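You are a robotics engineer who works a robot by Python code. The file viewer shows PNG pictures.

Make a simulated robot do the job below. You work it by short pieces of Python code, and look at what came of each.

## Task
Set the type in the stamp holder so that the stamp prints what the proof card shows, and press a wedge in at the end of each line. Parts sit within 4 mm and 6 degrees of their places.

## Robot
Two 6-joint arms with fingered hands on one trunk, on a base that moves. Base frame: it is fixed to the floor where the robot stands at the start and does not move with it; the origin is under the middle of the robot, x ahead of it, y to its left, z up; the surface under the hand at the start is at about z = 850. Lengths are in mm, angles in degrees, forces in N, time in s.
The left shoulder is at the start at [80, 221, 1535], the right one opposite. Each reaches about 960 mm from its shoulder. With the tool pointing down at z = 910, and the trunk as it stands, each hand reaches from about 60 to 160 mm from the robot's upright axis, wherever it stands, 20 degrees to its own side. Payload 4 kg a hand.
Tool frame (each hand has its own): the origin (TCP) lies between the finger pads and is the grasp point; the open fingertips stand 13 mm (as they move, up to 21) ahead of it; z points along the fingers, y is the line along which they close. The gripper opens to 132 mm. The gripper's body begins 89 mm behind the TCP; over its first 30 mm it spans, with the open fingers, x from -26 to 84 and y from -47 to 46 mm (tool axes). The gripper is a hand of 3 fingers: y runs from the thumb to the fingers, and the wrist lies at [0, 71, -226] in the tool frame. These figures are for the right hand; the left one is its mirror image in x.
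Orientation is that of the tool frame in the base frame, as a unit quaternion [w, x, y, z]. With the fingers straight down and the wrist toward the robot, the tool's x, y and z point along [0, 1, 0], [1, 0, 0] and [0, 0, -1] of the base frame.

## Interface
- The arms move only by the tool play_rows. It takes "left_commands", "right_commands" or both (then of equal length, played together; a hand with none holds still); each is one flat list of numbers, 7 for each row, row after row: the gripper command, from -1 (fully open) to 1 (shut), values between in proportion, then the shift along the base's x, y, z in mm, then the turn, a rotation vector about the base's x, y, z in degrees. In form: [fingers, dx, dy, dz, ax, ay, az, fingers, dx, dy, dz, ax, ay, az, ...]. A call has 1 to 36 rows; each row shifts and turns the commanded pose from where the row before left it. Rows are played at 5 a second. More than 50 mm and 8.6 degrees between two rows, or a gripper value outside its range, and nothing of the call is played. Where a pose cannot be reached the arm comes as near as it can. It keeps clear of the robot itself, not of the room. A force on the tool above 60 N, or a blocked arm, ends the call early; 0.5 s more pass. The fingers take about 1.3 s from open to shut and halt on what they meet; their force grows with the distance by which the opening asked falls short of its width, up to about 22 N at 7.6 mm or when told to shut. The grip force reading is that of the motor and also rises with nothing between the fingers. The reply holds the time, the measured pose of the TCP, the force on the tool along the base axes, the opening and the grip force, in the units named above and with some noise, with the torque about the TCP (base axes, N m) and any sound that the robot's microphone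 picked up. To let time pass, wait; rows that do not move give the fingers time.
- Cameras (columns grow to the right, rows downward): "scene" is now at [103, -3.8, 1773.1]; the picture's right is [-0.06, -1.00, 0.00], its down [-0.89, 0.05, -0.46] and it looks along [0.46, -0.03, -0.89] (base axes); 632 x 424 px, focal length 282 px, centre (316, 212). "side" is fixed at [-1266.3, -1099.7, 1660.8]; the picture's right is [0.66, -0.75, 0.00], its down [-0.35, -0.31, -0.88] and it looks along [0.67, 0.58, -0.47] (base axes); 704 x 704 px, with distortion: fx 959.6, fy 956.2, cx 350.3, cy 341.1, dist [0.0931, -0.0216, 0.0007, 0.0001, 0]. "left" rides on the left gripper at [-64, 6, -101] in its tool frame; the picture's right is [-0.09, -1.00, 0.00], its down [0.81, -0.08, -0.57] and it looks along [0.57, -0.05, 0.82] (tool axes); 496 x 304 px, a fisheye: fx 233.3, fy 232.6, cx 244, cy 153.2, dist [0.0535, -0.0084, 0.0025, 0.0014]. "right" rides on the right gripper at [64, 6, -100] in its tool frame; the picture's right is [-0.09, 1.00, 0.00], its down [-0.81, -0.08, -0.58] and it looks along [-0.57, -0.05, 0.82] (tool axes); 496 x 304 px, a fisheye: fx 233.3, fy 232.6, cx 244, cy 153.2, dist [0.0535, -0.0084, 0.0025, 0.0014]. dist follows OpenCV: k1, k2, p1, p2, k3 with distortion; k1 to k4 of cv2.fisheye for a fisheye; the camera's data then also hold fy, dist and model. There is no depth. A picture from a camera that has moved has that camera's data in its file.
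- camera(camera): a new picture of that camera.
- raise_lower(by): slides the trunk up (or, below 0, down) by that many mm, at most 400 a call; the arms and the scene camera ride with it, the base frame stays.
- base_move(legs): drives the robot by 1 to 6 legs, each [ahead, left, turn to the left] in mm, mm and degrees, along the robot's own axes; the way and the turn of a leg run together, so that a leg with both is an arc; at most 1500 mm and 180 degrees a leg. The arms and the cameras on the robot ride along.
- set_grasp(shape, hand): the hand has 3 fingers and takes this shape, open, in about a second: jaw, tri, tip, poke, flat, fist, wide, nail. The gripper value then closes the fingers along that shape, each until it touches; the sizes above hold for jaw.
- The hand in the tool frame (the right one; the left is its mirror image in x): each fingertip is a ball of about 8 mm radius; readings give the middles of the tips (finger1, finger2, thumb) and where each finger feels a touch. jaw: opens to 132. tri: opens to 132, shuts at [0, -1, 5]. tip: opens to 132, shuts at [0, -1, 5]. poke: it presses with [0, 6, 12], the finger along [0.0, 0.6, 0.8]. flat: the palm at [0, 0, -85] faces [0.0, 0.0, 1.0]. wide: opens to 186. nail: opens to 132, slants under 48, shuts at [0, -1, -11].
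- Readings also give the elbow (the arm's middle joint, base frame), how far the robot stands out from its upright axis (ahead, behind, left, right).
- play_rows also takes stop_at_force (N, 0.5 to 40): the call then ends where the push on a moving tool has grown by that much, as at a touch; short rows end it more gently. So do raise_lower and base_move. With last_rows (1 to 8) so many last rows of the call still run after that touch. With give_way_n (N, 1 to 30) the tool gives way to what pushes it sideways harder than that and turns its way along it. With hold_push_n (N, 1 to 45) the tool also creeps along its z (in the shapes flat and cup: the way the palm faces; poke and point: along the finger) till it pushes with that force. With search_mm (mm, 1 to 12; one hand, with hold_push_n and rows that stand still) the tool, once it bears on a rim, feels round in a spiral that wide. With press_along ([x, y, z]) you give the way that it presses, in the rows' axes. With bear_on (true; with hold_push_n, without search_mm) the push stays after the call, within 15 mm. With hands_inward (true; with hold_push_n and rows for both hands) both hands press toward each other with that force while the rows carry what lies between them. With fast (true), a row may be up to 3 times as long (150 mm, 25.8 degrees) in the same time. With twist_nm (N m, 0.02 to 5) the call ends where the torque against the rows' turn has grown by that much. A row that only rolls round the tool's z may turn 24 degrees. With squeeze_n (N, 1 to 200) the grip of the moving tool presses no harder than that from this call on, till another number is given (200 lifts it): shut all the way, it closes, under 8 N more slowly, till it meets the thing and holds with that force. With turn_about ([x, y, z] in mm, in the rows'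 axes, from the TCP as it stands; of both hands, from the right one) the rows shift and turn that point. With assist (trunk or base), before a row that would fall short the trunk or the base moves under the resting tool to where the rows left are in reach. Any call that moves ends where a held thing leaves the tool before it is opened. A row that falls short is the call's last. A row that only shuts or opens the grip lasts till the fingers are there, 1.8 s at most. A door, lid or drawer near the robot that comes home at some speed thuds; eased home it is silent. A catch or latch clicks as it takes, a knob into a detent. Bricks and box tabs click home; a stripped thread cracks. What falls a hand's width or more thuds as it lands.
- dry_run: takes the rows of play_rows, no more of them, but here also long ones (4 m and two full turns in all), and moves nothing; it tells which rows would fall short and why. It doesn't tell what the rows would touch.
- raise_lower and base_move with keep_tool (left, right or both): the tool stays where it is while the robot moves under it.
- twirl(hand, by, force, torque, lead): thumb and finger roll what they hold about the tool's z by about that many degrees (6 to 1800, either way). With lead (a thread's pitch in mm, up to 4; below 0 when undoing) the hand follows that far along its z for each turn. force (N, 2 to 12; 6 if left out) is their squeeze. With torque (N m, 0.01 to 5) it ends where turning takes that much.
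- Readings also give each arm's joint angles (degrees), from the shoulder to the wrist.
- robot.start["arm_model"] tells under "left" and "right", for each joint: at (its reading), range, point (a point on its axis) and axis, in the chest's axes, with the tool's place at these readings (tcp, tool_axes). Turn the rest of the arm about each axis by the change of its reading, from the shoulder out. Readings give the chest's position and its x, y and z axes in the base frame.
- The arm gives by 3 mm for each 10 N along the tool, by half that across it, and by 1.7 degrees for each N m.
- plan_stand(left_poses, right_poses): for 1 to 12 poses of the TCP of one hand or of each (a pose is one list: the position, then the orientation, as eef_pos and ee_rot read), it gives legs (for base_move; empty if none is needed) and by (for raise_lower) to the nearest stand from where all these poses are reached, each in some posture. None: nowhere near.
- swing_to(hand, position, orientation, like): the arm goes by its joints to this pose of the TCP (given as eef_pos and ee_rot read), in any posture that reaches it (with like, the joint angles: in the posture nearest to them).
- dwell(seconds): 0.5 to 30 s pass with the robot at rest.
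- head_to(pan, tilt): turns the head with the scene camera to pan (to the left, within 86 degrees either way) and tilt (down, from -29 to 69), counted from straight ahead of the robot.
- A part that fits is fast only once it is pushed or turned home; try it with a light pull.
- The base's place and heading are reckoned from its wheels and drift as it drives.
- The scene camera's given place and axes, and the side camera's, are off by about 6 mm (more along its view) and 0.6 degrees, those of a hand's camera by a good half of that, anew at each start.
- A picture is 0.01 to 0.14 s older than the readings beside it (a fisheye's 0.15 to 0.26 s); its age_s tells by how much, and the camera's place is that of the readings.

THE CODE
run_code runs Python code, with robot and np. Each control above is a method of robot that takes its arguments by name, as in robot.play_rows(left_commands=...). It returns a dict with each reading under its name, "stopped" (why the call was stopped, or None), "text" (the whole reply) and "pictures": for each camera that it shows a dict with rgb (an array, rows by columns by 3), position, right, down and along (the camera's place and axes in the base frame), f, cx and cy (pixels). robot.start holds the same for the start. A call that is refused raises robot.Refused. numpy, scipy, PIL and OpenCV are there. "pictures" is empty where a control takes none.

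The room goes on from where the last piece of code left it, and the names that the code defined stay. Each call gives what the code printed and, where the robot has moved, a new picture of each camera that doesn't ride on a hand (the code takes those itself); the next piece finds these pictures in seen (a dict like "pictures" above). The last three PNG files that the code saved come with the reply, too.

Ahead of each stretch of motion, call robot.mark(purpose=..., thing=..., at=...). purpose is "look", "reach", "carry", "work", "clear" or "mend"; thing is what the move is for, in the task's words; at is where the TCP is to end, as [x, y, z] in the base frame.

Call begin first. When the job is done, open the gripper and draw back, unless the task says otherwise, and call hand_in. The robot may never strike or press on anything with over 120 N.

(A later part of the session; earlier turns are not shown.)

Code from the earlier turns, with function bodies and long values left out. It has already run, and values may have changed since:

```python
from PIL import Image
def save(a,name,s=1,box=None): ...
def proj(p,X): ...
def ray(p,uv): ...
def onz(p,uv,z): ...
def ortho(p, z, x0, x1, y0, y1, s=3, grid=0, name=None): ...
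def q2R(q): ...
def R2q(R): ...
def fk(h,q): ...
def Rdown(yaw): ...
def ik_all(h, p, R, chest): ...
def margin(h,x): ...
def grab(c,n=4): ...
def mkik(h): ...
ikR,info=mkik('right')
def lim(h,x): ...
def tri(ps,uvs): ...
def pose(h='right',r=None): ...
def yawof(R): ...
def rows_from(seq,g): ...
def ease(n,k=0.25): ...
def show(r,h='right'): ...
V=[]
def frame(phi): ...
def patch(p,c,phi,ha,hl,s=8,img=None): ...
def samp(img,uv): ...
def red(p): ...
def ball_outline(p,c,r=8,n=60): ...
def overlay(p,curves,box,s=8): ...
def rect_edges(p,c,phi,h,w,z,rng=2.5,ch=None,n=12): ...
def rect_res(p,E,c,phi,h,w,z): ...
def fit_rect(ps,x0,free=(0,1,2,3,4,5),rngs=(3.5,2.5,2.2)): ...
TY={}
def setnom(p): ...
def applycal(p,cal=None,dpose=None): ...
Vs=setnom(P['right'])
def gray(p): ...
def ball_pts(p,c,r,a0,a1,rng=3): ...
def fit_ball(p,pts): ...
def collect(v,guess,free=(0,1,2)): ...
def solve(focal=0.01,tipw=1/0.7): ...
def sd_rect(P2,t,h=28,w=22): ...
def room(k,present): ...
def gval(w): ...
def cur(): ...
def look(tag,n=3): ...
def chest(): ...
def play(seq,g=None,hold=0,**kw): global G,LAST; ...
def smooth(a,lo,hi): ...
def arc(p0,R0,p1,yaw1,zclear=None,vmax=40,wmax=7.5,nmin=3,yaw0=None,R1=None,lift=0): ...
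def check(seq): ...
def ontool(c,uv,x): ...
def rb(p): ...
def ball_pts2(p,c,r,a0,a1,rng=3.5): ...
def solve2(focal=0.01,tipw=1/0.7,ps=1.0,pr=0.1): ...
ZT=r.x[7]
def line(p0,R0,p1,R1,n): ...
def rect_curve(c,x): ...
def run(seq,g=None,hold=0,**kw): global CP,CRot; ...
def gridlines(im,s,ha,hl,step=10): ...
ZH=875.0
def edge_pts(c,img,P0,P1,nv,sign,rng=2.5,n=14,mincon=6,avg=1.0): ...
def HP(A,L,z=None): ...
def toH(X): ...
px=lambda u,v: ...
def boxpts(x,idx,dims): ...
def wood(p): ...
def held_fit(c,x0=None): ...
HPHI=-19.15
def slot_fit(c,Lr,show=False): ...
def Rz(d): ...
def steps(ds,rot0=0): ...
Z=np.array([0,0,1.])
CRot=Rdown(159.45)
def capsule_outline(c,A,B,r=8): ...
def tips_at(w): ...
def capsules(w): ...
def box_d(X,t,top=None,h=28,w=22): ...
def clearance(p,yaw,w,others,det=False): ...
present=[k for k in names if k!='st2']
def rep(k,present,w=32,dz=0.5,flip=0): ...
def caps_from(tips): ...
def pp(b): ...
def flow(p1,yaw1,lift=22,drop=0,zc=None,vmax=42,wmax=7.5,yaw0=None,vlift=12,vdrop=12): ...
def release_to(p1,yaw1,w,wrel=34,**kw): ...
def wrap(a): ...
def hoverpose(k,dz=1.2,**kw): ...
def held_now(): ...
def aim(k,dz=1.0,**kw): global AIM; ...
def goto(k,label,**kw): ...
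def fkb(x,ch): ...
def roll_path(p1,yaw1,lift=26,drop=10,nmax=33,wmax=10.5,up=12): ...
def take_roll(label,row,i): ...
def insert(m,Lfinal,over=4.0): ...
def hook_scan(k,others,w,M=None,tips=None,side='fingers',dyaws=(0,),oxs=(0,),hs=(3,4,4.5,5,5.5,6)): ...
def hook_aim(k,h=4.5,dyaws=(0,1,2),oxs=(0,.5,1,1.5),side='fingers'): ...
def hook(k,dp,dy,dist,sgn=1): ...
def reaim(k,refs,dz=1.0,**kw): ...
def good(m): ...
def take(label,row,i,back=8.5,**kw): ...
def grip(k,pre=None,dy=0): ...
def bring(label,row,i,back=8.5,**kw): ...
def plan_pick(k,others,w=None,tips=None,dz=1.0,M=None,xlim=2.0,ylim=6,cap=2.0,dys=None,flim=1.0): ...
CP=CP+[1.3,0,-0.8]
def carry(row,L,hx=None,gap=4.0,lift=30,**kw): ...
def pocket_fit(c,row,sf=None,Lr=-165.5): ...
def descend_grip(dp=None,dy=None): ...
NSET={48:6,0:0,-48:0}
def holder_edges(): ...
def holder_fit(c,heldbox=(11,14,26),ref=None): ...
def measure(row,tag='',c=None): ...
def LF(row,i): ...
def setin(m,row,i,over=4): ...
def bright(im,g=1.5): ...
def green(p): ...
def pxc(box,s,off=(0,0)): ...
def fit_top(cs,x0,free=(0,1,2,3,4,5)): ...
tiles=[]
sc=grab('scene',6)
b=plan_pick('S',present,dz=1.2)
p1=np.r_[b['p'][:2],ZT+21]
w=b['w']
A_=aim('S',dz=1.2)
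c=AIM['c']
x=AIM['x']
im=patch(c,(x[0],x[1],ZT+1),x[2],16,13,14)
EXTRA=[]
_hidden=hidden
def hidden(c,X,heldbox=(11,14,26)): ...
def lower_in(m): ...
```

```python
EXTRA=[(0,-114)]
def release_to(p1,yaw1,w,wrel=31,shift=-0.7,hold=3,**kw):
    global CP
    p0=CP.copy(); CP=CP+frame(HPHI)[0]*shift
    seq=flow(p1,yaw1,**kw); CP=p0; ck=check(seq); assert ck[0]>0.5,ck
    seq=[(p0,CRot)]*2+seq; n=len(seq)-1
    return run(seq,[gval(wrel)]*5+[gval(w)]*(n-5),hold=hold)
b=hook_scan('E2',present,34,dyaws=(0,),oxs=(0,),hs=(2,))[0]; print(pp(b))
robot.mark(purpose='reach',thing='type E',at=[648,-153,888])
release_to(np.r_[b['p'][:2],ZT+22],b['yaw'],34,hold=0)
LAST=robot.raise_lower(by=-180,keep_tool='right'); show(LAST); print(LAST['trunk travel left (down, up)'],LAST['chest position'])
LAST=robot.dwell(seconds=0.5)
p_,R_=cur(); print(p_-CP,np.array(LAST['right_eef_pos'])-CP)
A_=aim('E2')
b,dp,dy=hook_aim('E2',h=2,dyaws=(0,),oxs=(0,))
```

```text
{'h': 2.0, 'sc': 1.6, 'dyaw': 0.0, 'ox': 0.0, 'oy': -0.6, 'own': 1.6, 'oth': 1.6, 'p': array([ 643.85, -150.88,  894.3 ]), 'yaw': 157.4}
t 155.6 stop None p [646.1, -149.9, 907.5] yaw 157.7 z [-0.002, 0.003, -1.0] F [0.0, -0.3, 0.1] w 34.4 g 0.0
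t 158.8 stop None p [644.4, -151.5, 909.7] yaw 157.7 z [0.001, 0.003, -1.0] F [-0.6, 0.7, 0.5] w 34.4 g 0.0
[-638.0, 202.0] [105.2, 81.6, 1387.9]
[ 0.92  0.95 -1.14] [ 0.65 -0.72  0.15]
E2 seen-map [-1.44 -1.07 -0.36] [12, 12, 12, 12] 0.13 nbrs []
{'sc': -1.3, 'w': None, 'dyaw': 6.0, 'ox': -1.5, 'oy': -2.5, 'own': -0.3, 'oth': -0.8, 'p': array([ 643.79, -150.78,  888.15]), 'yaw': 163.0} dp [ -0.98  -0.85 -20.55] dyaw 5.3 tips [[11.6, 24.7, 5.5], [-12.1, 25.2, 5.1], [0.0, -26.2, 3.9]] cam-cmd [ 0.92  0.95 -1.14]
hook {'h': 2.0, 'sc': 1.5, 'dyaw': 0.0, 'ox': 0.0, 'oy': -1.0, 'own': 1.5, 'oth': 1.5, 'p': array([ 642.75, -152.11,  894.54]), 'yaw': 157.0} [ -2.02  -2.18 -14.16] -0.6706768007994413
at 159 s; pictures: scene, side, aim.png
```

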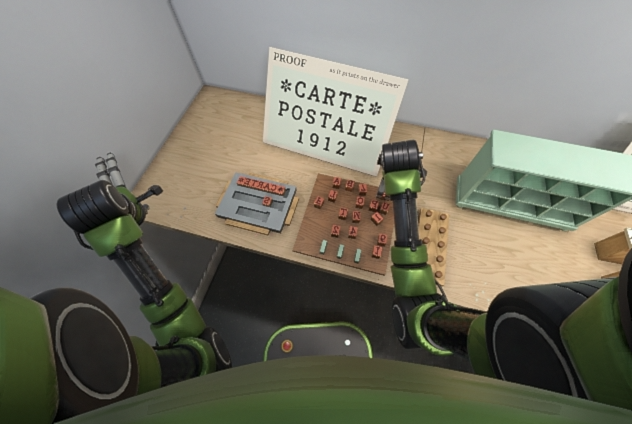

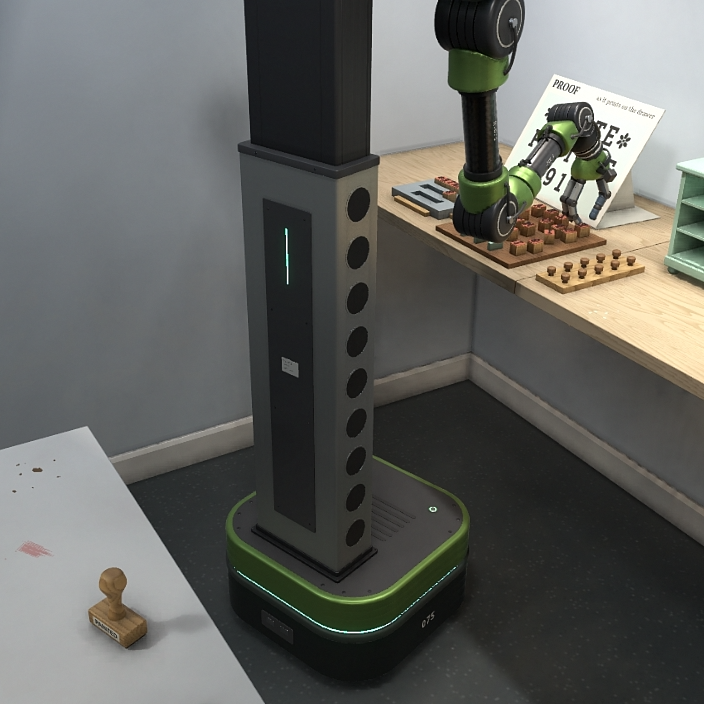

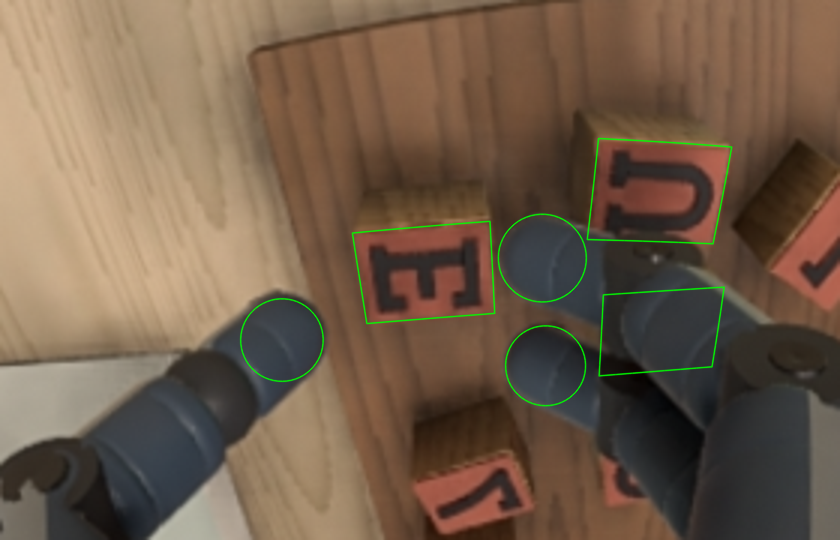

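```python
hook('E2',dp,dy,7.5)
A_=aim('E2',ylim=3); b=reaim('E2',['U'],ylim=3)
if min(b['own'],b['oth'])>0.8 and descend_grip():
    m=bring('E',0,0,back=7.5)
    if good(m): setin(m,0,0)
```

```text
t 161.7 stop None p [649.4, -155.1, 894.3] yaw 156.8 z [0.0, 0.0, -1.0] F [-0.1, -0.5, -0.7] w 34.4 g 0.0
E2 seen-map [ 0.88  0.83 -1.18] [12, 12, 12, 12] 0.15 nbrs []
{'sc': 1.6, 'w': None, 'dyaw': 0.0, 'ox': 0.0, 'oy': -1.6, 'own': 1.6, 'oth': 1.7, 'p': array([ 649.35, -153.73,  888.15]), 'yaw': 155.8} dp [-2.21  1.28 -6.64] dyaw -1.0 tips [[11.6, 24.7, 5.5], [-12.1, 25.2, 5.1], [0.0, -26.2, 3.9]] cam-cmd [ 2.83  0.99 -0.52]
U [ 0.62 -0.48 -0.7 ] 0.05
{'sc': 1.5, 'w': None, 'dyaw': 0.0, 'ox': 0.0, 'oy': -1.8, 'own': 1.5, 'oth': 1.5, 'p': array([ 649.47, -153.78,  888.15]), 'yaw': 155.8} [-2.09  1.22 -6.64] -0.9996338067034287
t 163.0 stop None p [646.9, -154.7, 886.5] yaw 155.8 z [0.001, -0.002, -1.0] F [-0.1, -0.1, -0.3] w 34.4 g 0.0
t 164.4 stop None p [646.9, -154.9, 886.3] yaw 155.8 z [0.001, -0.002, -1.0] F [1.2, 0.3, 0.0] w 25.7 g 10.5
   right_touch [[9.9, 15.0, 5.7], [-11.1, 14.0, 4.9], [0.3, -13.7, 3.9]]
held [-1.51  0.19  1.33  1.37 -2.15  0.93] [12, 12, 10, 10, 0, 2, 10] 0.15
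margin (np.float64(15.63508925035552), 'J7:16')
t 168.9 stop None p [668.3, 304.6, 904.2] yaw 162.0 z [0.006, -0.001, -1.0] F [-0.4, 0.9, 0.2] w 24.1 g 9.5
   right_touch [[10.0, 15.2, 5.8], [-10.9, 14.1, 5.8], [0.8, -14.6, 3.6]]
held [-1.39 -0.34  1.58 -0.14 -1.13  0.72] [12, 12, 10, 10, 10, 10, 10] holder [-1.33  1.08  0.31 -0.44] 0.06 [86, 9]
dA -1.72 L -12.4 dphi -0.35 gap 3.6 tcp [  0.03 -13.25 905.27] cmd [ -0.68 -16.22 906.5 ]
t 170.7 stop None p [666.3, 304.9, 892.3] yaw 162.0 z [0.003, -0.0, -1.0] F [0.0, -0.4, -0.5] w 24.0 g 9.8
   right_touch [[9.3, 14.2, 3.9], [-10.8, 13.4, 5.1], [0.3, -13.8, 3.5]]
t 172.7 stop stopped in row 7 (right hand): the force on the tool changed by as much as was asked; the commanded pose now lies on the row's line, as far along as the tool got p [668.7, 309.1, 891.1] yaw 162.0 z [0.006, -0.001, -1.0] F [-0.7, -1.5, -0.4] w 24.0 g 9.7
   right_touch [[9.7, 13.9, 4.8], [-11.6, 14.5, 5.1], [-0.2, -13.3, 4.4]]
slid 6.3, expected 4.6
held [-1.63 -0.6   1.88 -0.06  1.04  1.07] [12, 12, 10, 10, 10, 9, 10] holder [-1.23 -0.28  0.16 -0.14] 0.05 [81, 9]
dA -0.81 L -8.8 dphi -0.00 gap -10.6 tcp [ -1.03 -10.26 891.61] cmd [ -0.85  -9.95 891.1 ]
at 173 s; pictures: scene, side, aim.png, hov.png, set.png
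```

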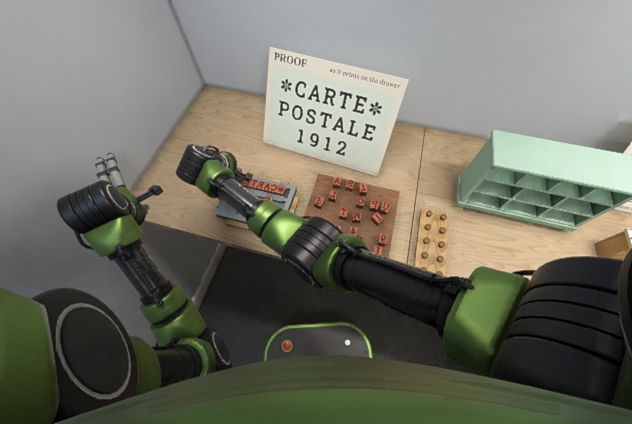

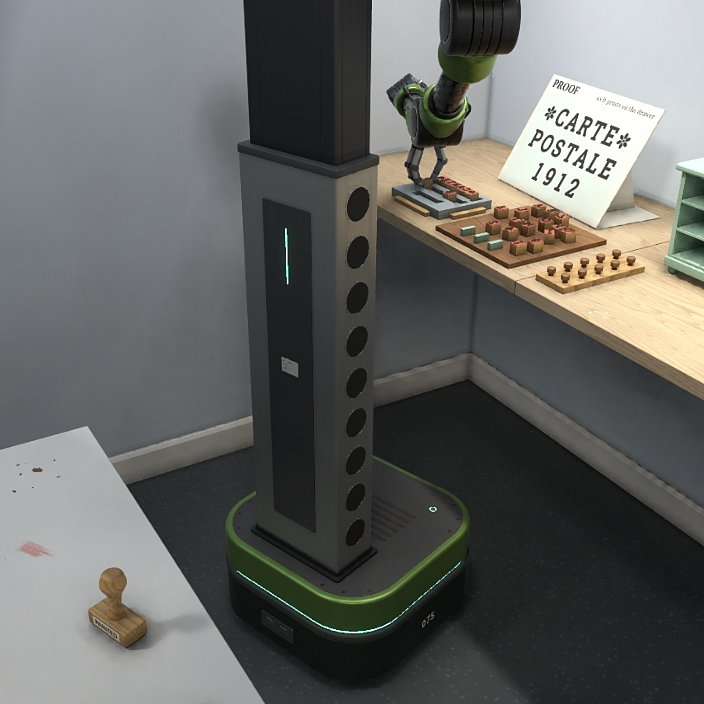

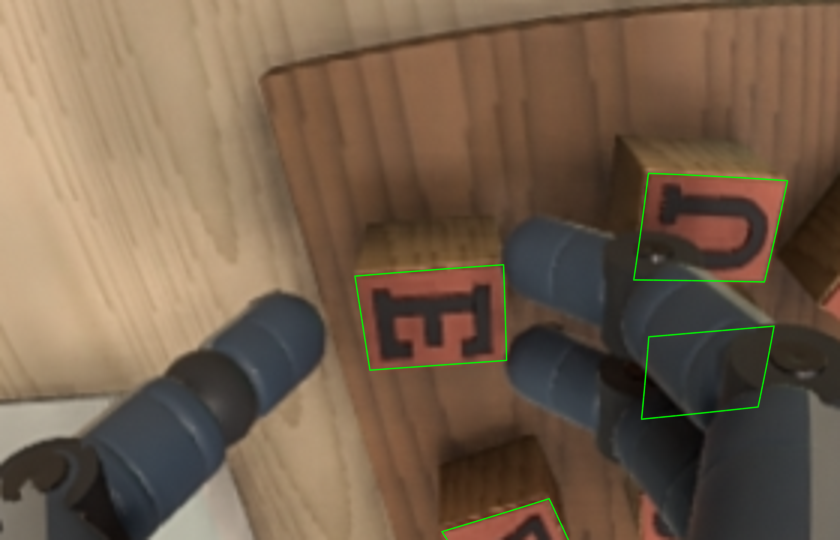

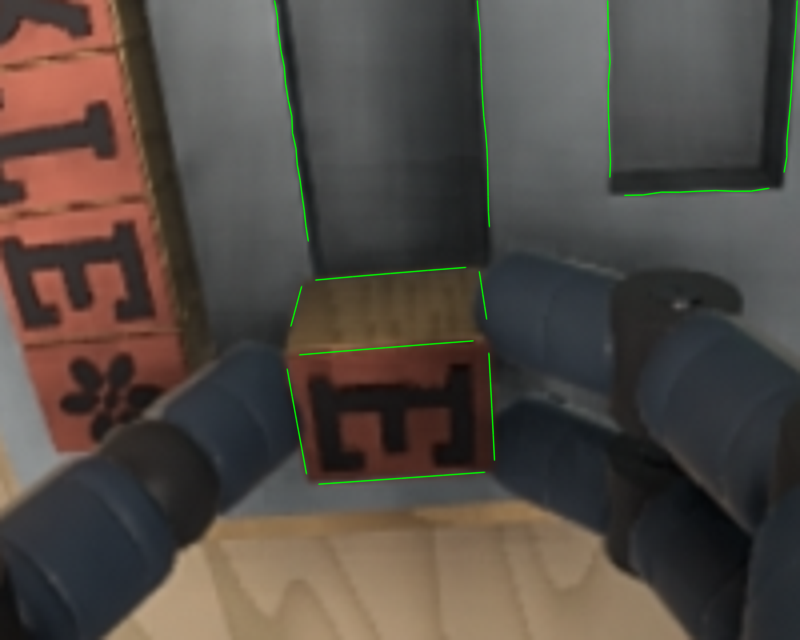

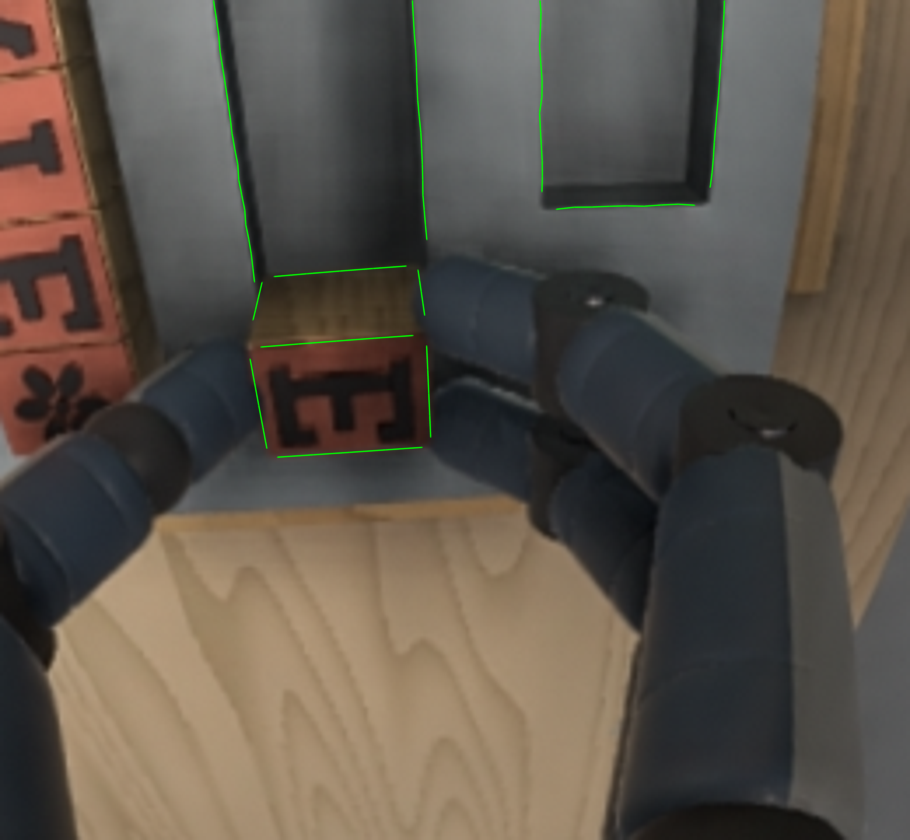

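```python
def goto(k,label,dz=1.0,**kw):
    bs=[plan_pick(k,present,w=w,dz=dz,**kw) for w in (31,34)]; b=max(bs,key=lambda b:b['sc']); print(pp(b))
    p1=np.r_[b['p'][:2],ZT+21]
    robot.mark(purpose='reach',thing='type '+label,at=[*p1[:2],888])
    release_to(p1,b['yaw'],b['w']); return aim(k,dz=dz,**kw)
def cycle(k,label,row,i,back=8.5,**kw):
    A_=goto(k,label,**kw)
    if not A_['ok']: print('AIM NOT OK'); return False
    if not descend_grip(): print('GRIP NOT OK'); return False
    global m
    m=bring(label,row,i,back=back)
    if not good(m): print('HOVER NOT OK'); return False
    return setin(m,row,i)
AOFF=-0.8
ok=cycle('L','L',0,1) and cycle('A2','A',0,2); print(ok)
```

```text
{'sc': 1.5, 'w': 34.0, 'dyaw': 5.0, 'ox': -0.7, 'oy': 0.6, 'own': 2.4, 'oth': 2.0, 'p': array([643.4 ,  10.09, 888.15]), 'yaw': 163.0}
t 176.6 stop None p [641.4, 9.7, 908.1] yaw 162.8 z [-0.002, 0.003, -1.0] F [0.0, 1.0, -0.2] w 33.8 g 0.1
L seen-map [-1.4  -0.54 -0.16] [12, 12, 12, 12] 0.11 nbrs [('A2', [0.5, 0.0, -0.1])]
{'sc': 1.5, 'w': None, 'dyaw': 5.0, 'ox': -0.7, 'oy': 0.9, 'own': 2.2, 'oth': 2.0, 'p': array([642.17,   9.5 , 888.15]), 'yaw': 162.9} dp [  0.48  -1.99 -20.17] dyaw 0.1 tips [[12.1, 25.4, 4.9], [-12.1, 25.2, 4.5], [-0.1, -25.3, 3.9]] cam-cmd [-1.71  1.4   0.41]
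t 178.1 stop None p [643.3, 8.3, 887.9] yaw 163.2 z [-0.006, -0.002, -1.0] F [0.5, -0.7, -0.2] w 33.8 g 0.0
t 179.6 stop None p [643.2, 8.3, 887.8] yaw 163.2 z [-0.006, -0.002, -1.0] F [-0.7, 1.1, -0.7] w 24.5 g 10.2
   right_touch [[9.8, 15.6, 5.4], [-12.2, 13.9, 4.5], [-1.2, -12.8, 4.7]]
held [-0.93  0.51  2.38  0.19 -1.44  4.28] [12, 12, 10, 10, 0, 0, 10] 0.17
margin (np.float64(27.543080946589356), 'J7:28')
t 182.8 stop None p [657.8, 282.4, 906.1] yaw 165.5 z [-0.01, 0.003, -1.0] F [-0.1, 0.1, -0.3] w 25.0 g 10.3
   right_touch [[9.8, 16.0, 5.2], [-10.8, 13.9, 5.3], [-1.1, -12.9, 3.4]]
held [-0.64  0.21  2.05  1.96 -1.7   4.19] [12, 8, 10, 10, 10, 10, 10] holder [ 0.22 -0.    0.2  -1.19] 0.07 [90, 0]
dA 0.77 L -35.5 dphi -0.09 gap 3.2 tcp [ -0.86 -36.9  904.54] cmd [ -1.45 -38.91 906.5 ]
t 184.6 stop None p [658.2, 281.3, 892.1] yaw 165.5 z [-0.003, 0.0, -1.0] F [0.6, -0.6, 0.7] w 25.0 g 9.9
   right_touch [[10.5, 15.1, 5.4], [-11.5, 14.3, 5.9], [-0.9, -13.1, 3.8]]
t 186.9 stop stopped in row 8 (right hand): the force on the tool changed by as much as was asked; the commanded pose now lies on the row's line, as far along as the tool got p [661.3, 290.3, 892.1] yaw 165.5 z [-0.003, 0.0, -1.0] F [-1.5, -1.1, 0.5] w 24.4 g 9.3
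   right_touch [[9.4, 15.3, 4.9], [-11.7, 14.1, 4.7], [-0.2, -13.9, 4.0]]
slid 8.8, expected 5.7
held [-0.93 -0.29  2.74  1.04 -0.24  3.68] [12, 2, 10, 10, 10, 10, 9] holder [-0.8   0.    0.27 -0.87] 0.06 [91, 0]
dA -0.70 L -29.9 dphi -0.70 gap -10.7 tcp [ -0.67 -30.98 891.63] cmd [ -1.67 -30.14 892.1 ]
{'sc': 2.1, 'w': 34.0, 'dyaw': 0.0, 'ox': 0.0, 'oy': 0.0, 'own': 3.1, 'oth': 12.7, 'p': array([692.66,  -7.68, 888.15]), 'yaw': 164.6}
t 191.4 stop None p [693.2, -10.3, 905.0] yaw 164.5 z [-0.004, -0.001, -1.0] F [0.1, -0.3, -0.4] w 33.9 g 0.1
A2 seen-map [-0.14  0.47 -0.06] [12, 12, 11, 12] 0.16 nbrs []
{'sc': 2.1, 'w': None, 'dyaw': 0.0, 'ox': 0.0, 'oy': 0.0, 'own': 3.2, 'oth': 12.7, 'p': array([692.66,  -7.25, 888.15]), 'yaw': 164.6} dp [ -1.02   0.15 -19.28] dyaw 0.2 tips [[12.2, 24.5, 4.4], [-12.2, 24.8, 4.7], [-0.1, -26.1, 3.7]] cam-cmd [ 1.02  0.29 -1.79]
t 192.9 stop None p [693.1, -7.1, 888.8] yaw 164.5 z [-0.004, -0.001, -1.0] F [0.9, 0.7, 0.7] w 33.9 g 0.0
t 194.2 stop None p [693.0, -6.9, 888.5] yaw 164.5 z [-0.004, -0.001, -1.0] F [-0.6, 0.1, 0.7] w 25.4 g 10.1
   right_touch [[11.6, 14.4, 4.9], [-8.6, 14.1, 5.3], [0.1, -13.3, 4.6]]
held [ 1.28  0.16  1.78  1.01 -1.01 -1.68] [12, 11, 10, 10, 0, 3, 6] 0.14
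margin (np.float64(23.41841562958649), 'J7:23')
t 197.8 stop None p [651.2, 261.6, 906.2] yaw 159.5 z [-0.005, 0.004, -1.0] F [-0.9, 1.2, 0.3] w 23.9 g 10.0
   right_touch [[10.8, 14.1, 5.0], [-7.9, 14.0, 5.4], [0.8, -13.5, 3.9]]
held [ 1.8   0.05  0.96  1.2  -1.02 -2.1 ] [12, 9, 10, 10, 10, 10, 10] holder [-0.39 -0.    0.24 -0.39] 0.06 [72, 0]
dA -0.23 L -59.7 dphi -0.63 gap 4.3 tcp [ -0.48 -58.44 905.41] cmd [ -1.48 -59.52 906.5 ]
t 199.6 stop None p [651.7, 262.1, 891.1] yaw 158.9 z [-0.002, 0.003, -1.0] F [-1.1, 0.8, -0.2] w 23.7 g 9.8
   right_touch [[11.2, 13.6, 5.4], [-8.8, 13.7, 4.2], [-0.5, -13.6, 4.1]]
t 201.7 stop stopped in row 8 (right hand): the force on the tool changed by as much as was asked; the commanded pose now lies on the row's line, as far along as the tool got p [654.8, 269.9, 890.2] yaw 158.9 z [-0.001, 0.002, -1.0] F [-1.3, -0.9, -0.9] w 23.5 g 10.1
   right_touch [[11.3, 14.3, 4.3], [-9.3, 13.8, 4.7], [-0.3, -13.1, 4.1]]
slid 8.0, expected 7.9
held [ 1.93 -0.42  1.67 -0.42  0.18 -3.01] [12, 1, 10, 10, 10, 9, 10] holder [-1.17 -0.    0.37 -1.03] 0.05 [74, 0]
dA 0.40 L -51.7 dphi -0.81 gap -11.1 tcp [ -1.68 -49.67 890.06] cmd [ -1.12 -51.54 890.2 ]
True
at 202 s; pictures: scene, side, aim.png, hov.png, set.png
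```

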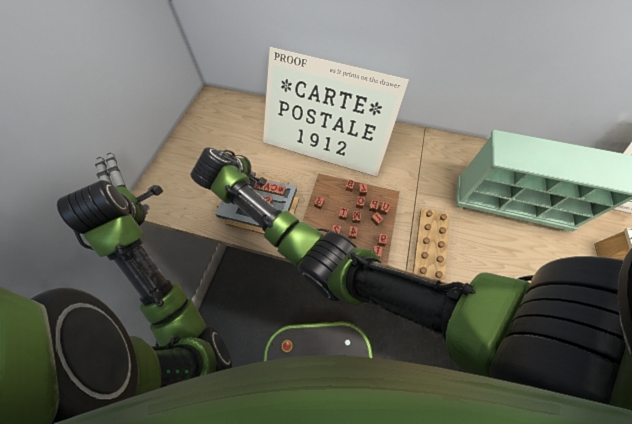

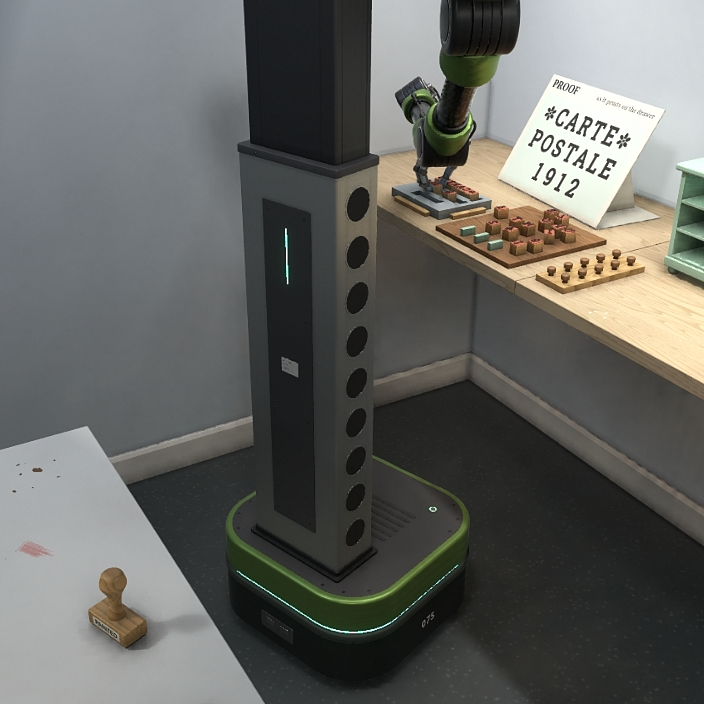

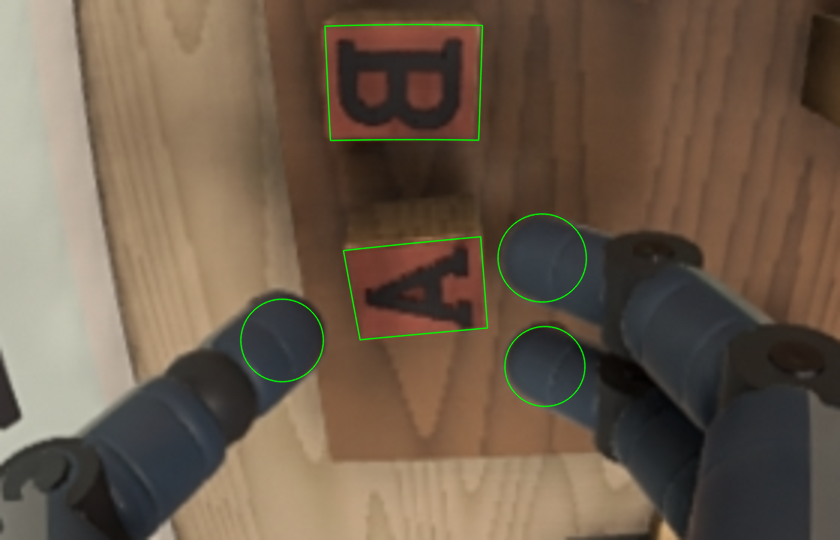

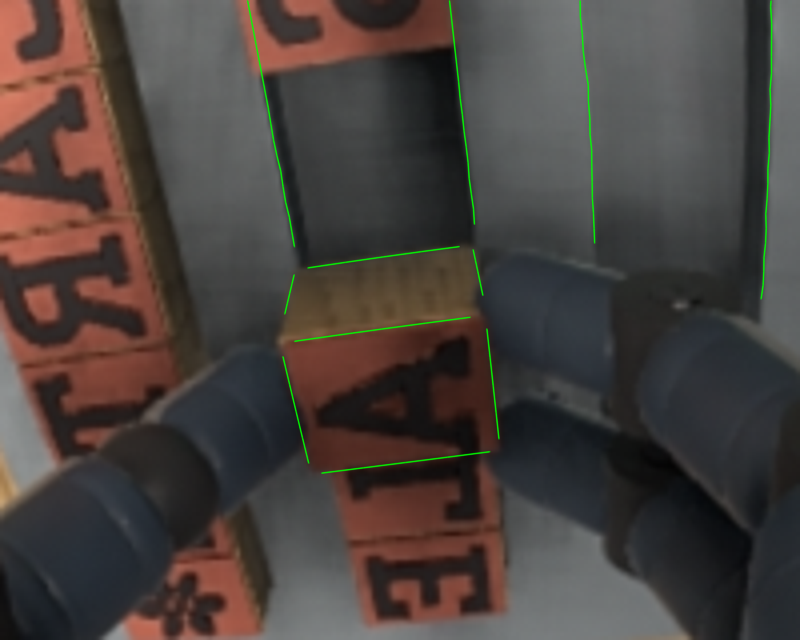

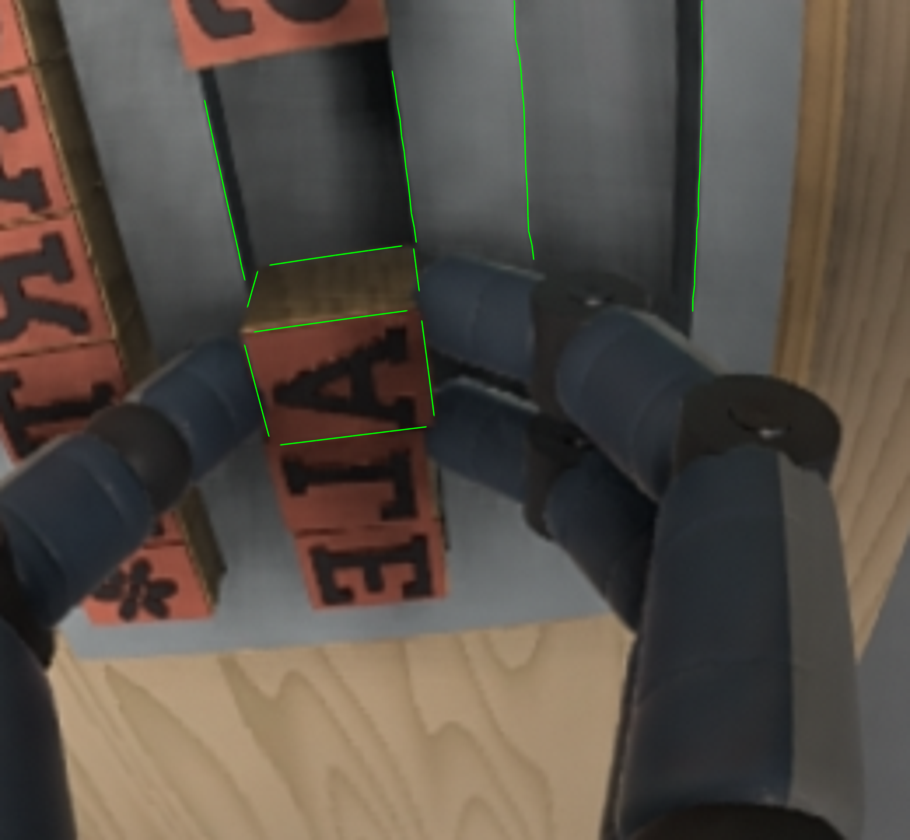

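```python
def carry(row,L,hx=None,gap=4.0,lift=30,drop=14,**kw):
    hx=np.array([0,-.6,1,0,0,0]) if hx is None else hx
    yaw=HPHI+0.3+180+hx[5]; R=Rdown(yaw)
    p1=HP(row+AOFF,L,ZH+gap+25.5)-R@np.r_[hx[:2],hx[2]]
    kw.setdefault('zc',max(932,p1[2]+drop+8))
    seq=flow(p1,yaw,lift=lift,drop=drop,**kw); ck=check(seq)
    if ck[0]<0: raise RuntimeError(str([lim('right',ikR(p,R,chest()+[0,0,3])) for p,R in seq]))
    run(seq,hold=3)
A_=goto('T2','T')
if A_['ok'] and descend_grip():
    m=bring('T',0,3,back=8,drop=24)
    if good(m): setin(m,0,3)
print(pp(plan_pick('O',present,dz=1.0))); print(pp(plan_pick('O',present,dz=2.0)))
for side in ('fingers','thumb'):
    for b in hook_scan('O',present,31,dyaws=(0,),oxs=(0,),hs=(-2,0,1,2,3),side=side): print(side,pp(b))
```

```text
{'sc': 2.1, 'w': 34.0, 'dyaw': 0.0, 'ox': 0.0, 'oy': 0.0, 'own': 3.1, 'oth': 7.7, 'p': array([580.7 , -16.55, 888.15]), 'yaw': 161.1}
t 205.7 stop None p [581.2, -17.3, 910.9] yaw 161.1 z [0.003, -0.005, -1.0] F [-0.1, 0.4, -0.3] w 33.4 g 0.2
T2 seen-map [-1.22 -0.39 -0.25] [12, 12, 9, 12] 0.09 nbrs [('M', [-0.3, -0.2, 0.4])]
{'sc': 2.1, 'w': None, 'dyaw': 0.0, 'ox': 0.0, 'oy': 0.0, 'own': 3.1, 'oth': 7.2, 'p': array([579.67, -17.01, 888.15]), 'yaw': 160.9} dp [ -1.04  -0.89 -20.95] dyaw -0.2 tips [[11.5, 24.6, 4.2], [-12.0, 25.2, 5.9], [0.1, -26.0, 4.3]] cam-cmd [0.01 0.44 2.38]
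t 207.6 stop None p [579.6, -18.5, 888.9] yaw 161.1 z [0.003, -0.005, -1.0] F [0.2, -0.4, 0.3] w 33.4 g 0.0
t 208.8 stop None p [579.4, -18.6, 888.8] yaw 161.1 z [0.003, -0.005, -1.0] F [0.1, -0.3, 0.2] w 24.0 g 10.7
   right_touch [[9.4, 13.5, 4.6], [-10.6, 14.6, 4.4], [-0.2, -13.3, 4.0]]
held [-1.18 -0.61  2.44  1.62 -0.99  1.57] [12, 10, 10, 10, 5, 3, 9] 0.2
t 212.2 stop None p [644.8, 240.1, 909.0] yaw 162.4 z [-0.003, 0.0, -1.0] F [0.0, 0.5, -0.7] w 24.0 g 9.4
   right_touch [[9.9, 14.3, 5.0], [-10.9, 14.2, 4.8], [0.1, -13.4, 3.9]]
held [-0.94 -0.68  2.38  1.06 -1.11  1.43] [12, 5, 10, 10, 10, 10, 10] holder [-0.76 -1.05  0.19 -0.32] 0.06 [56, 12]
dA -0.48 L -80.1 dphi 0.09 gap 6.2 tcp [ -1.32 -82.66 908.78] cmd [ -1.48 -82.53 906.5 ]
t 213.9 stop None p [644.9, 241.0, 891.1] yaw 162.8 z [-0.003, 0.0, -1.0] F [-0.2, -0.3, 0.2] w 24.0 g 9.8
   right_touch [[9.8, 14.2, 5.1], [-10.5, 13.9, 5.6], [-0.2, -13.3, 4.0]]
t 215.9 stop stopped in row 7 (right hand): the force on the tool changed by as much as was asked; the commanded pose now lies on the row's line, as far along as the tool got p [646.7, 247.1, 890.5] yaw 162.8 z [-0.003, 0.0, -1.0] F [-1.0, -1.2, 0.1] w 24.0 g 9.9
   right_touch [[9.6, 14.2, 5.1], [-11.7, 13.6, 5.8], [0.9, -14.0, 4.4]]
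slid 6.8, expected 6.3
held [-0.98 -0.69  2.45  1.52 -0.88  1.7 ] [12, 1, 10, 10, 10, 9, 9] holder [-0.91 -0.25  0.13  0.51] 0.05 [51, 12]
dA -0.32 L -73.7 dphi -0.16 gap -12.1 tcp [ -1.81 -75.36 891.39] cmd [ -1.29 -75.74 890.5 ]
{'sc': 0.1, 'w': 30.0, 'dyaw': 0.0, 'ox': 0.0, 'oy': 1.0, 'own': 0.1, 'oth': 0.1, 'p': array([615.18, -72.31, 888.15]), 'yaw': 164.0}
{'sc': 0.4, 'w': 30.0, 'dyaw': 0.0, 'ox': 0.0, 'oy': 0.8, 'own': 0.4, 'oth': 0.4, 'p': array([615.42, -72.38, 889.15]), 'yaw': 164.0}
fingers {'h': -2.0, 'sc': 0.6, 'dyaw': 0.0, 'ox': 0.0, 'oy': 2.0, 'own': 0.7, 'oth': 0.6, 'p': array([615.25, -72.33, 890.3 ]), 'yaw': 164.0}
fingers {'h': 0.0, 'sc': 1.2, 'dyaw': 0.0, 'ox': 0.0, 'oy': 1.6, 'own': 1.2, 'oth': 1.2, 'p': array([615.61, -72.44, 892.3 ]), 'yaw': 164.0}
fingers {'h': 1.0, 'sc': 1.5, 'dyaw': 0.0, 'ox': 0.0, 'oy': 1.4, 'own': 1.6, 'oth': 1.5, 'p': array([615.85, -72.51, 893.3 ]), 'yaw': 164.0}
fingers {'h': 2.0, 'sc': 1.9, 'dyaw': 0.0, 'ox': 0.0, 'oy': 1.4, 'own': 1.9, 'oth': 1.9, 'p': array([615.85, -72.51, 894.3 ]), 'yaw': 164.0}
fingers {'h': 3.0, 'sc': 2.3, 'dyaw': 0.0, 'ox': 0.0, 'oy': 1.2, 'own': 2.3, 'oth': 2.3, 'p': array([615.97, -72.54, 895.3 ]), 'yaw': 164.0}
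thumb {'h': -2.0, 'sc': 0.3, 'dyaw': 0.0, 'ox': 0.0, 'oy': 2.4, 'own': 0.3, 'oth': 0.4, 'p': array([614.89, -72.23, 889.05]), 'yaw': 164.0}
thumb {'h': 0.0, 'sc': 0.8, 'dyaw': 0.0, 'ox': 0.0, 'oy': 1.9, 'own': 0.8, 'oth': 0.9, 'p': array([615.37, -72.37, 891.05]), 'yaw': 164.0}
thumb {'h': 1.0, 'sc': 1.1, 'dyaw': 0.0, 'ox': 0.0, 'oy': 1.6, 'own': 1.1, 'oth': 1.1, 'p': array([615.61, -72.44, 892.05]), 'yaw': 164.0}
thumb {'h': 2.0, 'sc': 1.4, 'dyaw': 0.0, 'ox': 0.0, 'oy': 1.5, 'own': 1.4, 'oth': 1.5, 'p': array([615.73, -72.47, 893.05]), 'yaw': 164.0}
thumb {'h': 3.0, 'sc': 1.8, 'dyaw': 0.0, 'ox': 0.0, 'oy': 1.4, 'own': 1.8, 'oth': 1.8, 'p': array([615.85, -72.51, 894.05]), 'yaw': 164.0}
at 216 s; pictures: scene, side, aim.png, hov.png, set.png
```

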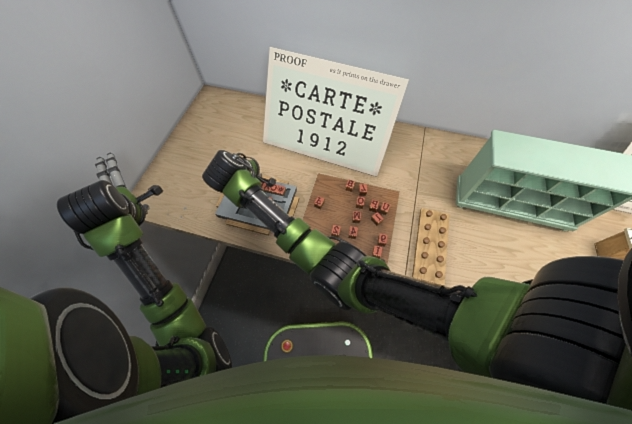

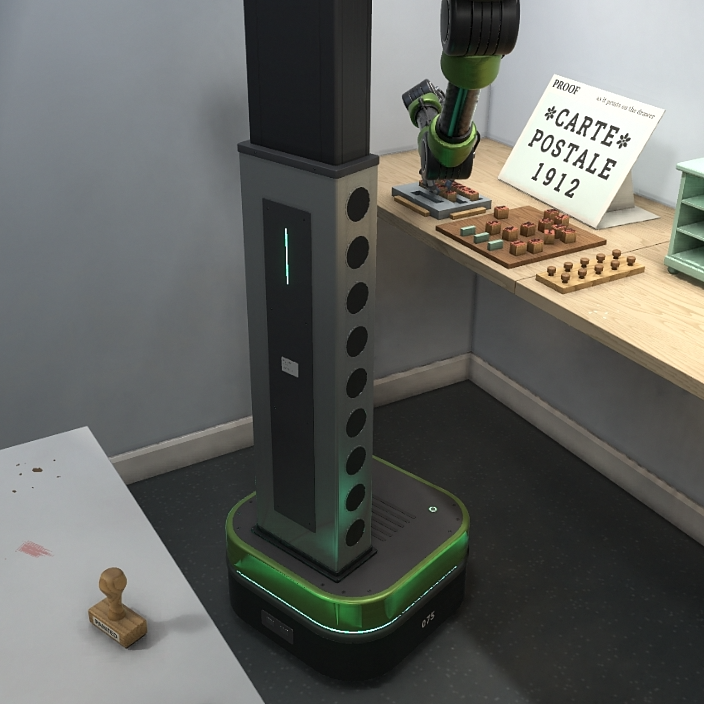

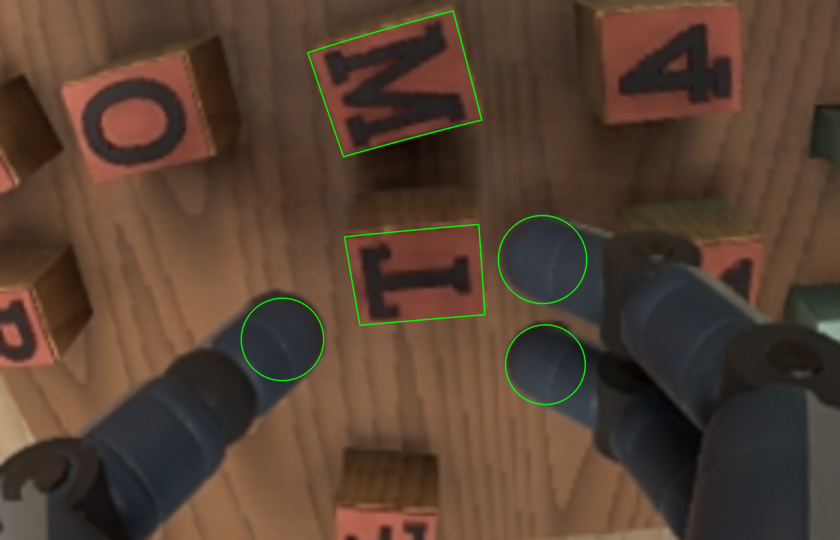

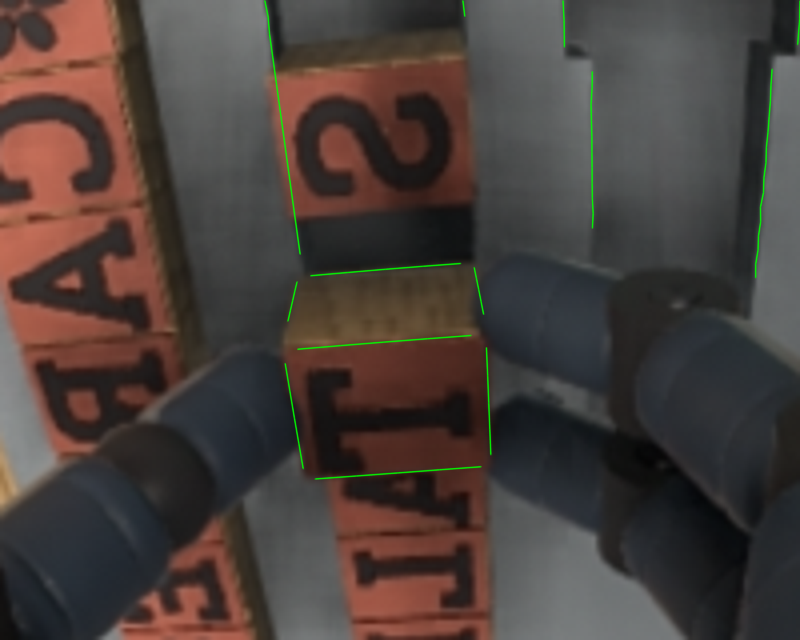

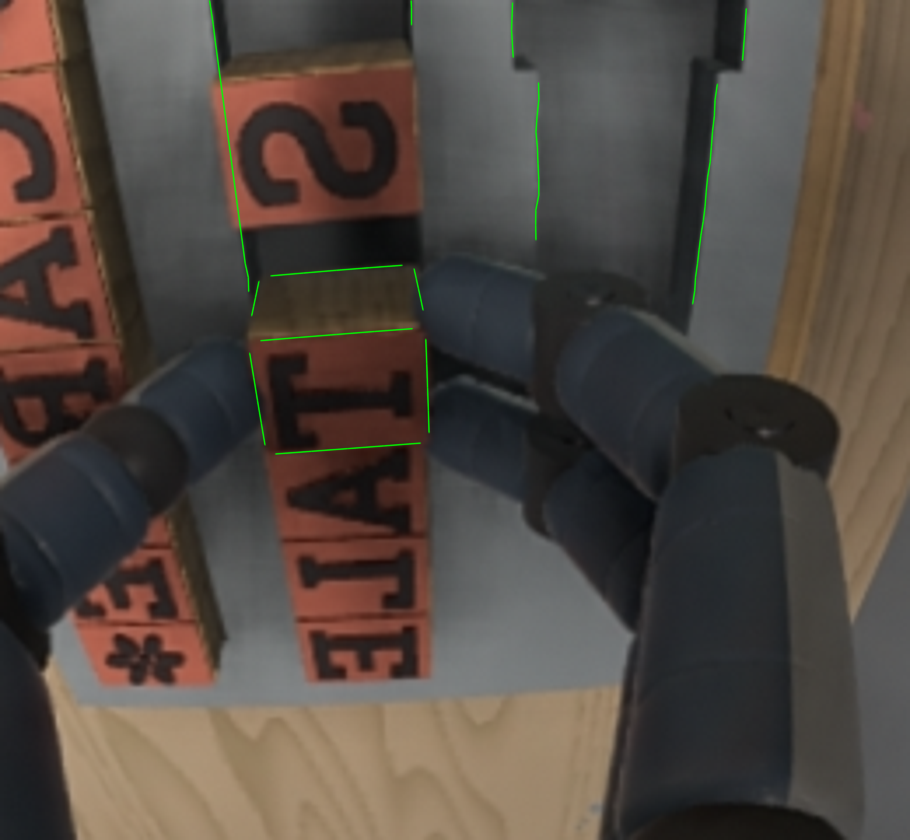

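```python
A_=goto('O','O',dz=1.5); print(A_['ok'])
```

```text
{'sc': 0.2, 'w': 31.0, 'dyaw': 0.0, 'ox': 0.0, 'oy': 1.4, 'own': 0.2, 'oth': 0.3, 'p': array([614.82, -72.21, 888.65]), 'yaw': 164.0}
t 219.8 stop None p [616.6, -72.6, 908.8] yaw 163.9 z [0.004, 0.001, -1.0] F [0.1, -0.5, -0.9] w 30.5 g 0.0
O seen-map [ 0.01 -0.51 -0.21] [11, 12, 8, 12] 0.13 nbrs [('s7', [0.3, -0.7, 0.1]), ('P', [-0.3, -0.5, 0.2])]
{'sc': 0.3, 'w': None, 'dyaw': -2.0, 'ox': 0.5, 'oy': 1.0, 'own': 0.5, 'oth': 0.4, 'p': array([615.19, -73.26, 888.65]), 'yaw': 161.8} dp [ -2.39  -1.06 -20.09] dyaw -2.2 tips [[11.4, 22.4, 5.0], [-12.1, 22.7, 5.5], [-0.2, -24.0, 4.6]] cam-cmd [2.76 0.01 1.47]
False
at 220 s; pictures: scene, side, aim.png
```

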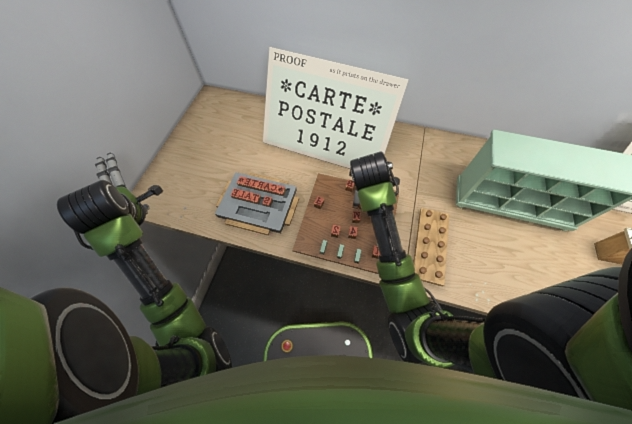

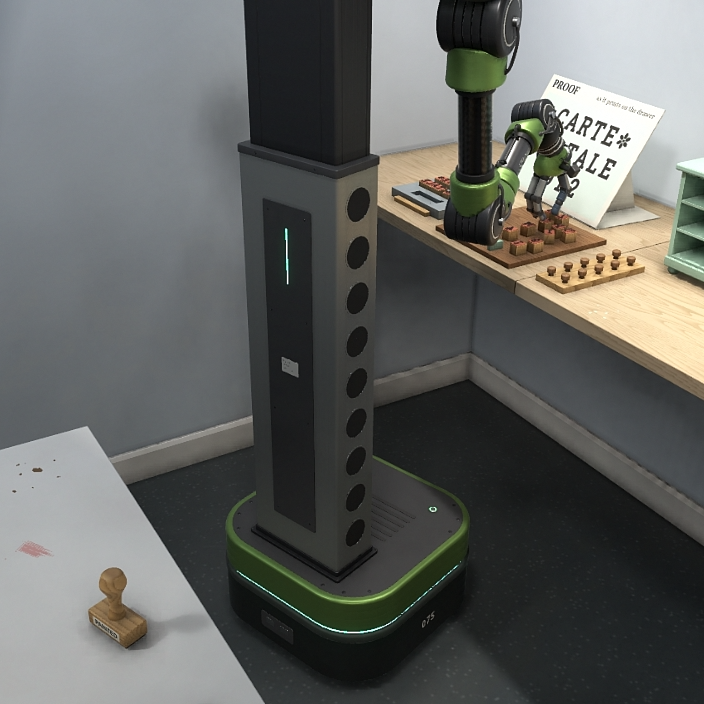

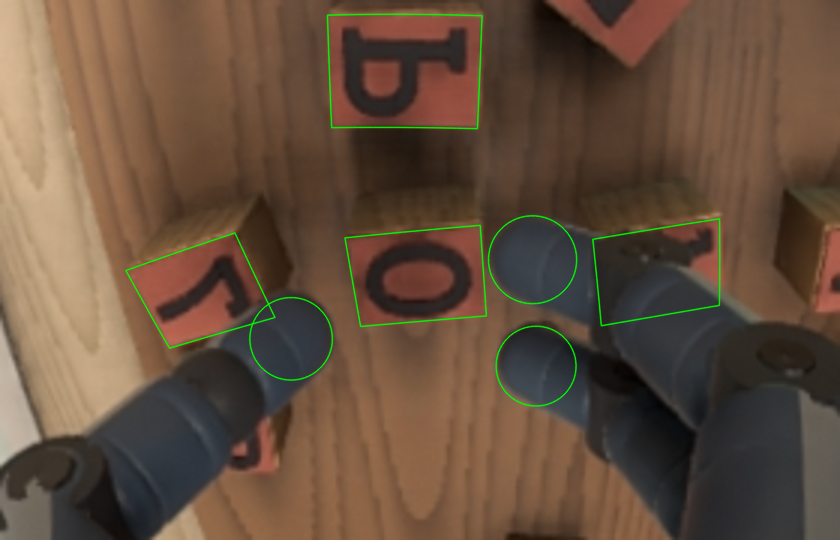

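```python
if descend_grip():
    m=bring('O',0,5,back=24,drop=18)
    if good(m):
        setin(m,0,5); EXTRA=[]
```

```text
t 221.4 stop None p [612.3, -75.1, 887.8] yaw 161.8 z [0.006, -0.001, -1.0] F [-0.2, -0.2, 0.4] w 30.9 g 0.2
t 222.6 stop None p [612.3, -75.2, 887.5] yaw 161.8 z [0.006, -0.001, -1.0] F [0.1, -0.7, -1.1] w 23.3 g 9.5
   right_touch [[8.3, 13.5, 5.1], [-11.1, 14.5, 5.7], [-0.2, -14.3, 4.2]]
held [-4.1  -1.03  3.87  4.26 -3.16  2.67] [12, 8, 10, 10, 0, 3, 10] 0.32
t 225.8 stop None p [623.4, 182.0, 904.1] yaw 163.6 z [0.003, 0.002, -1.0] F [-0.1, -0.6, -0.3] w 23.3 g 9.7
   right_touch [[7.7, 14.1, 4.8], [-10.9, 14.2, 5.3], [0.0, -14.2, 3.9]]
held [-3.06 -0.68  2.43  2.23 -0.95  2.29] [12, 4, 10, 10, 10, 10, 7] holder [-1.04 -0.26  0.23 -1.46] 0.06 [28, 31]
dA 0.69 L -140.5 dphi -0.15 gap 2.5 tcp [  -3.36 -144.35  903.96] cmd [  -1.42 -143.33  906.5 ]
t 228.0 stop None p [624.2, 182.5, 891.6] yaw 163.6 z [0.003, 0.002, -1.0] F [0.3, -0.3, 0.3] w 23.9 g 9.7
   right_touch [[7.8, 14.1, 5.3], [-10.4, 13.3, 5.4], [0.1, -15.3, 3.6]]
t 231.5 stop stopped in row 15 (right hand): the force on the tool changed by as much as was asked; the commanded pose now lies on the row's line, as far along as the tool got p [631.2, 203.9, 891.9] yaw 163.6 z [0.003, 0.002, -1.0] F [-0.5, -1.7, -1.1] w 24.0 g 9.8
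   right_touch [[7.8, 14.4, 5.0], [-11.1, 13.2, 4.9], [-0.5, -15.1, 3.7]]
slid 21.7, expected 22.7
held [-3.64 -1.28  3.28  2.24 -0.58  3.08] [12, 0, 10, 10, 10, 10, 6] holder [ 0.58  0.42  0.12 -0.81] 0.08 [40, 38]
dA -1.40 L -116.5 dphi 0.45 gap -11.6 tcp [  -0.2  -120.11  891.36] cmd [  -1.77 -121.63  891.9 ]
at 232 s; pictures: scene, side, hov.png, set.png
```

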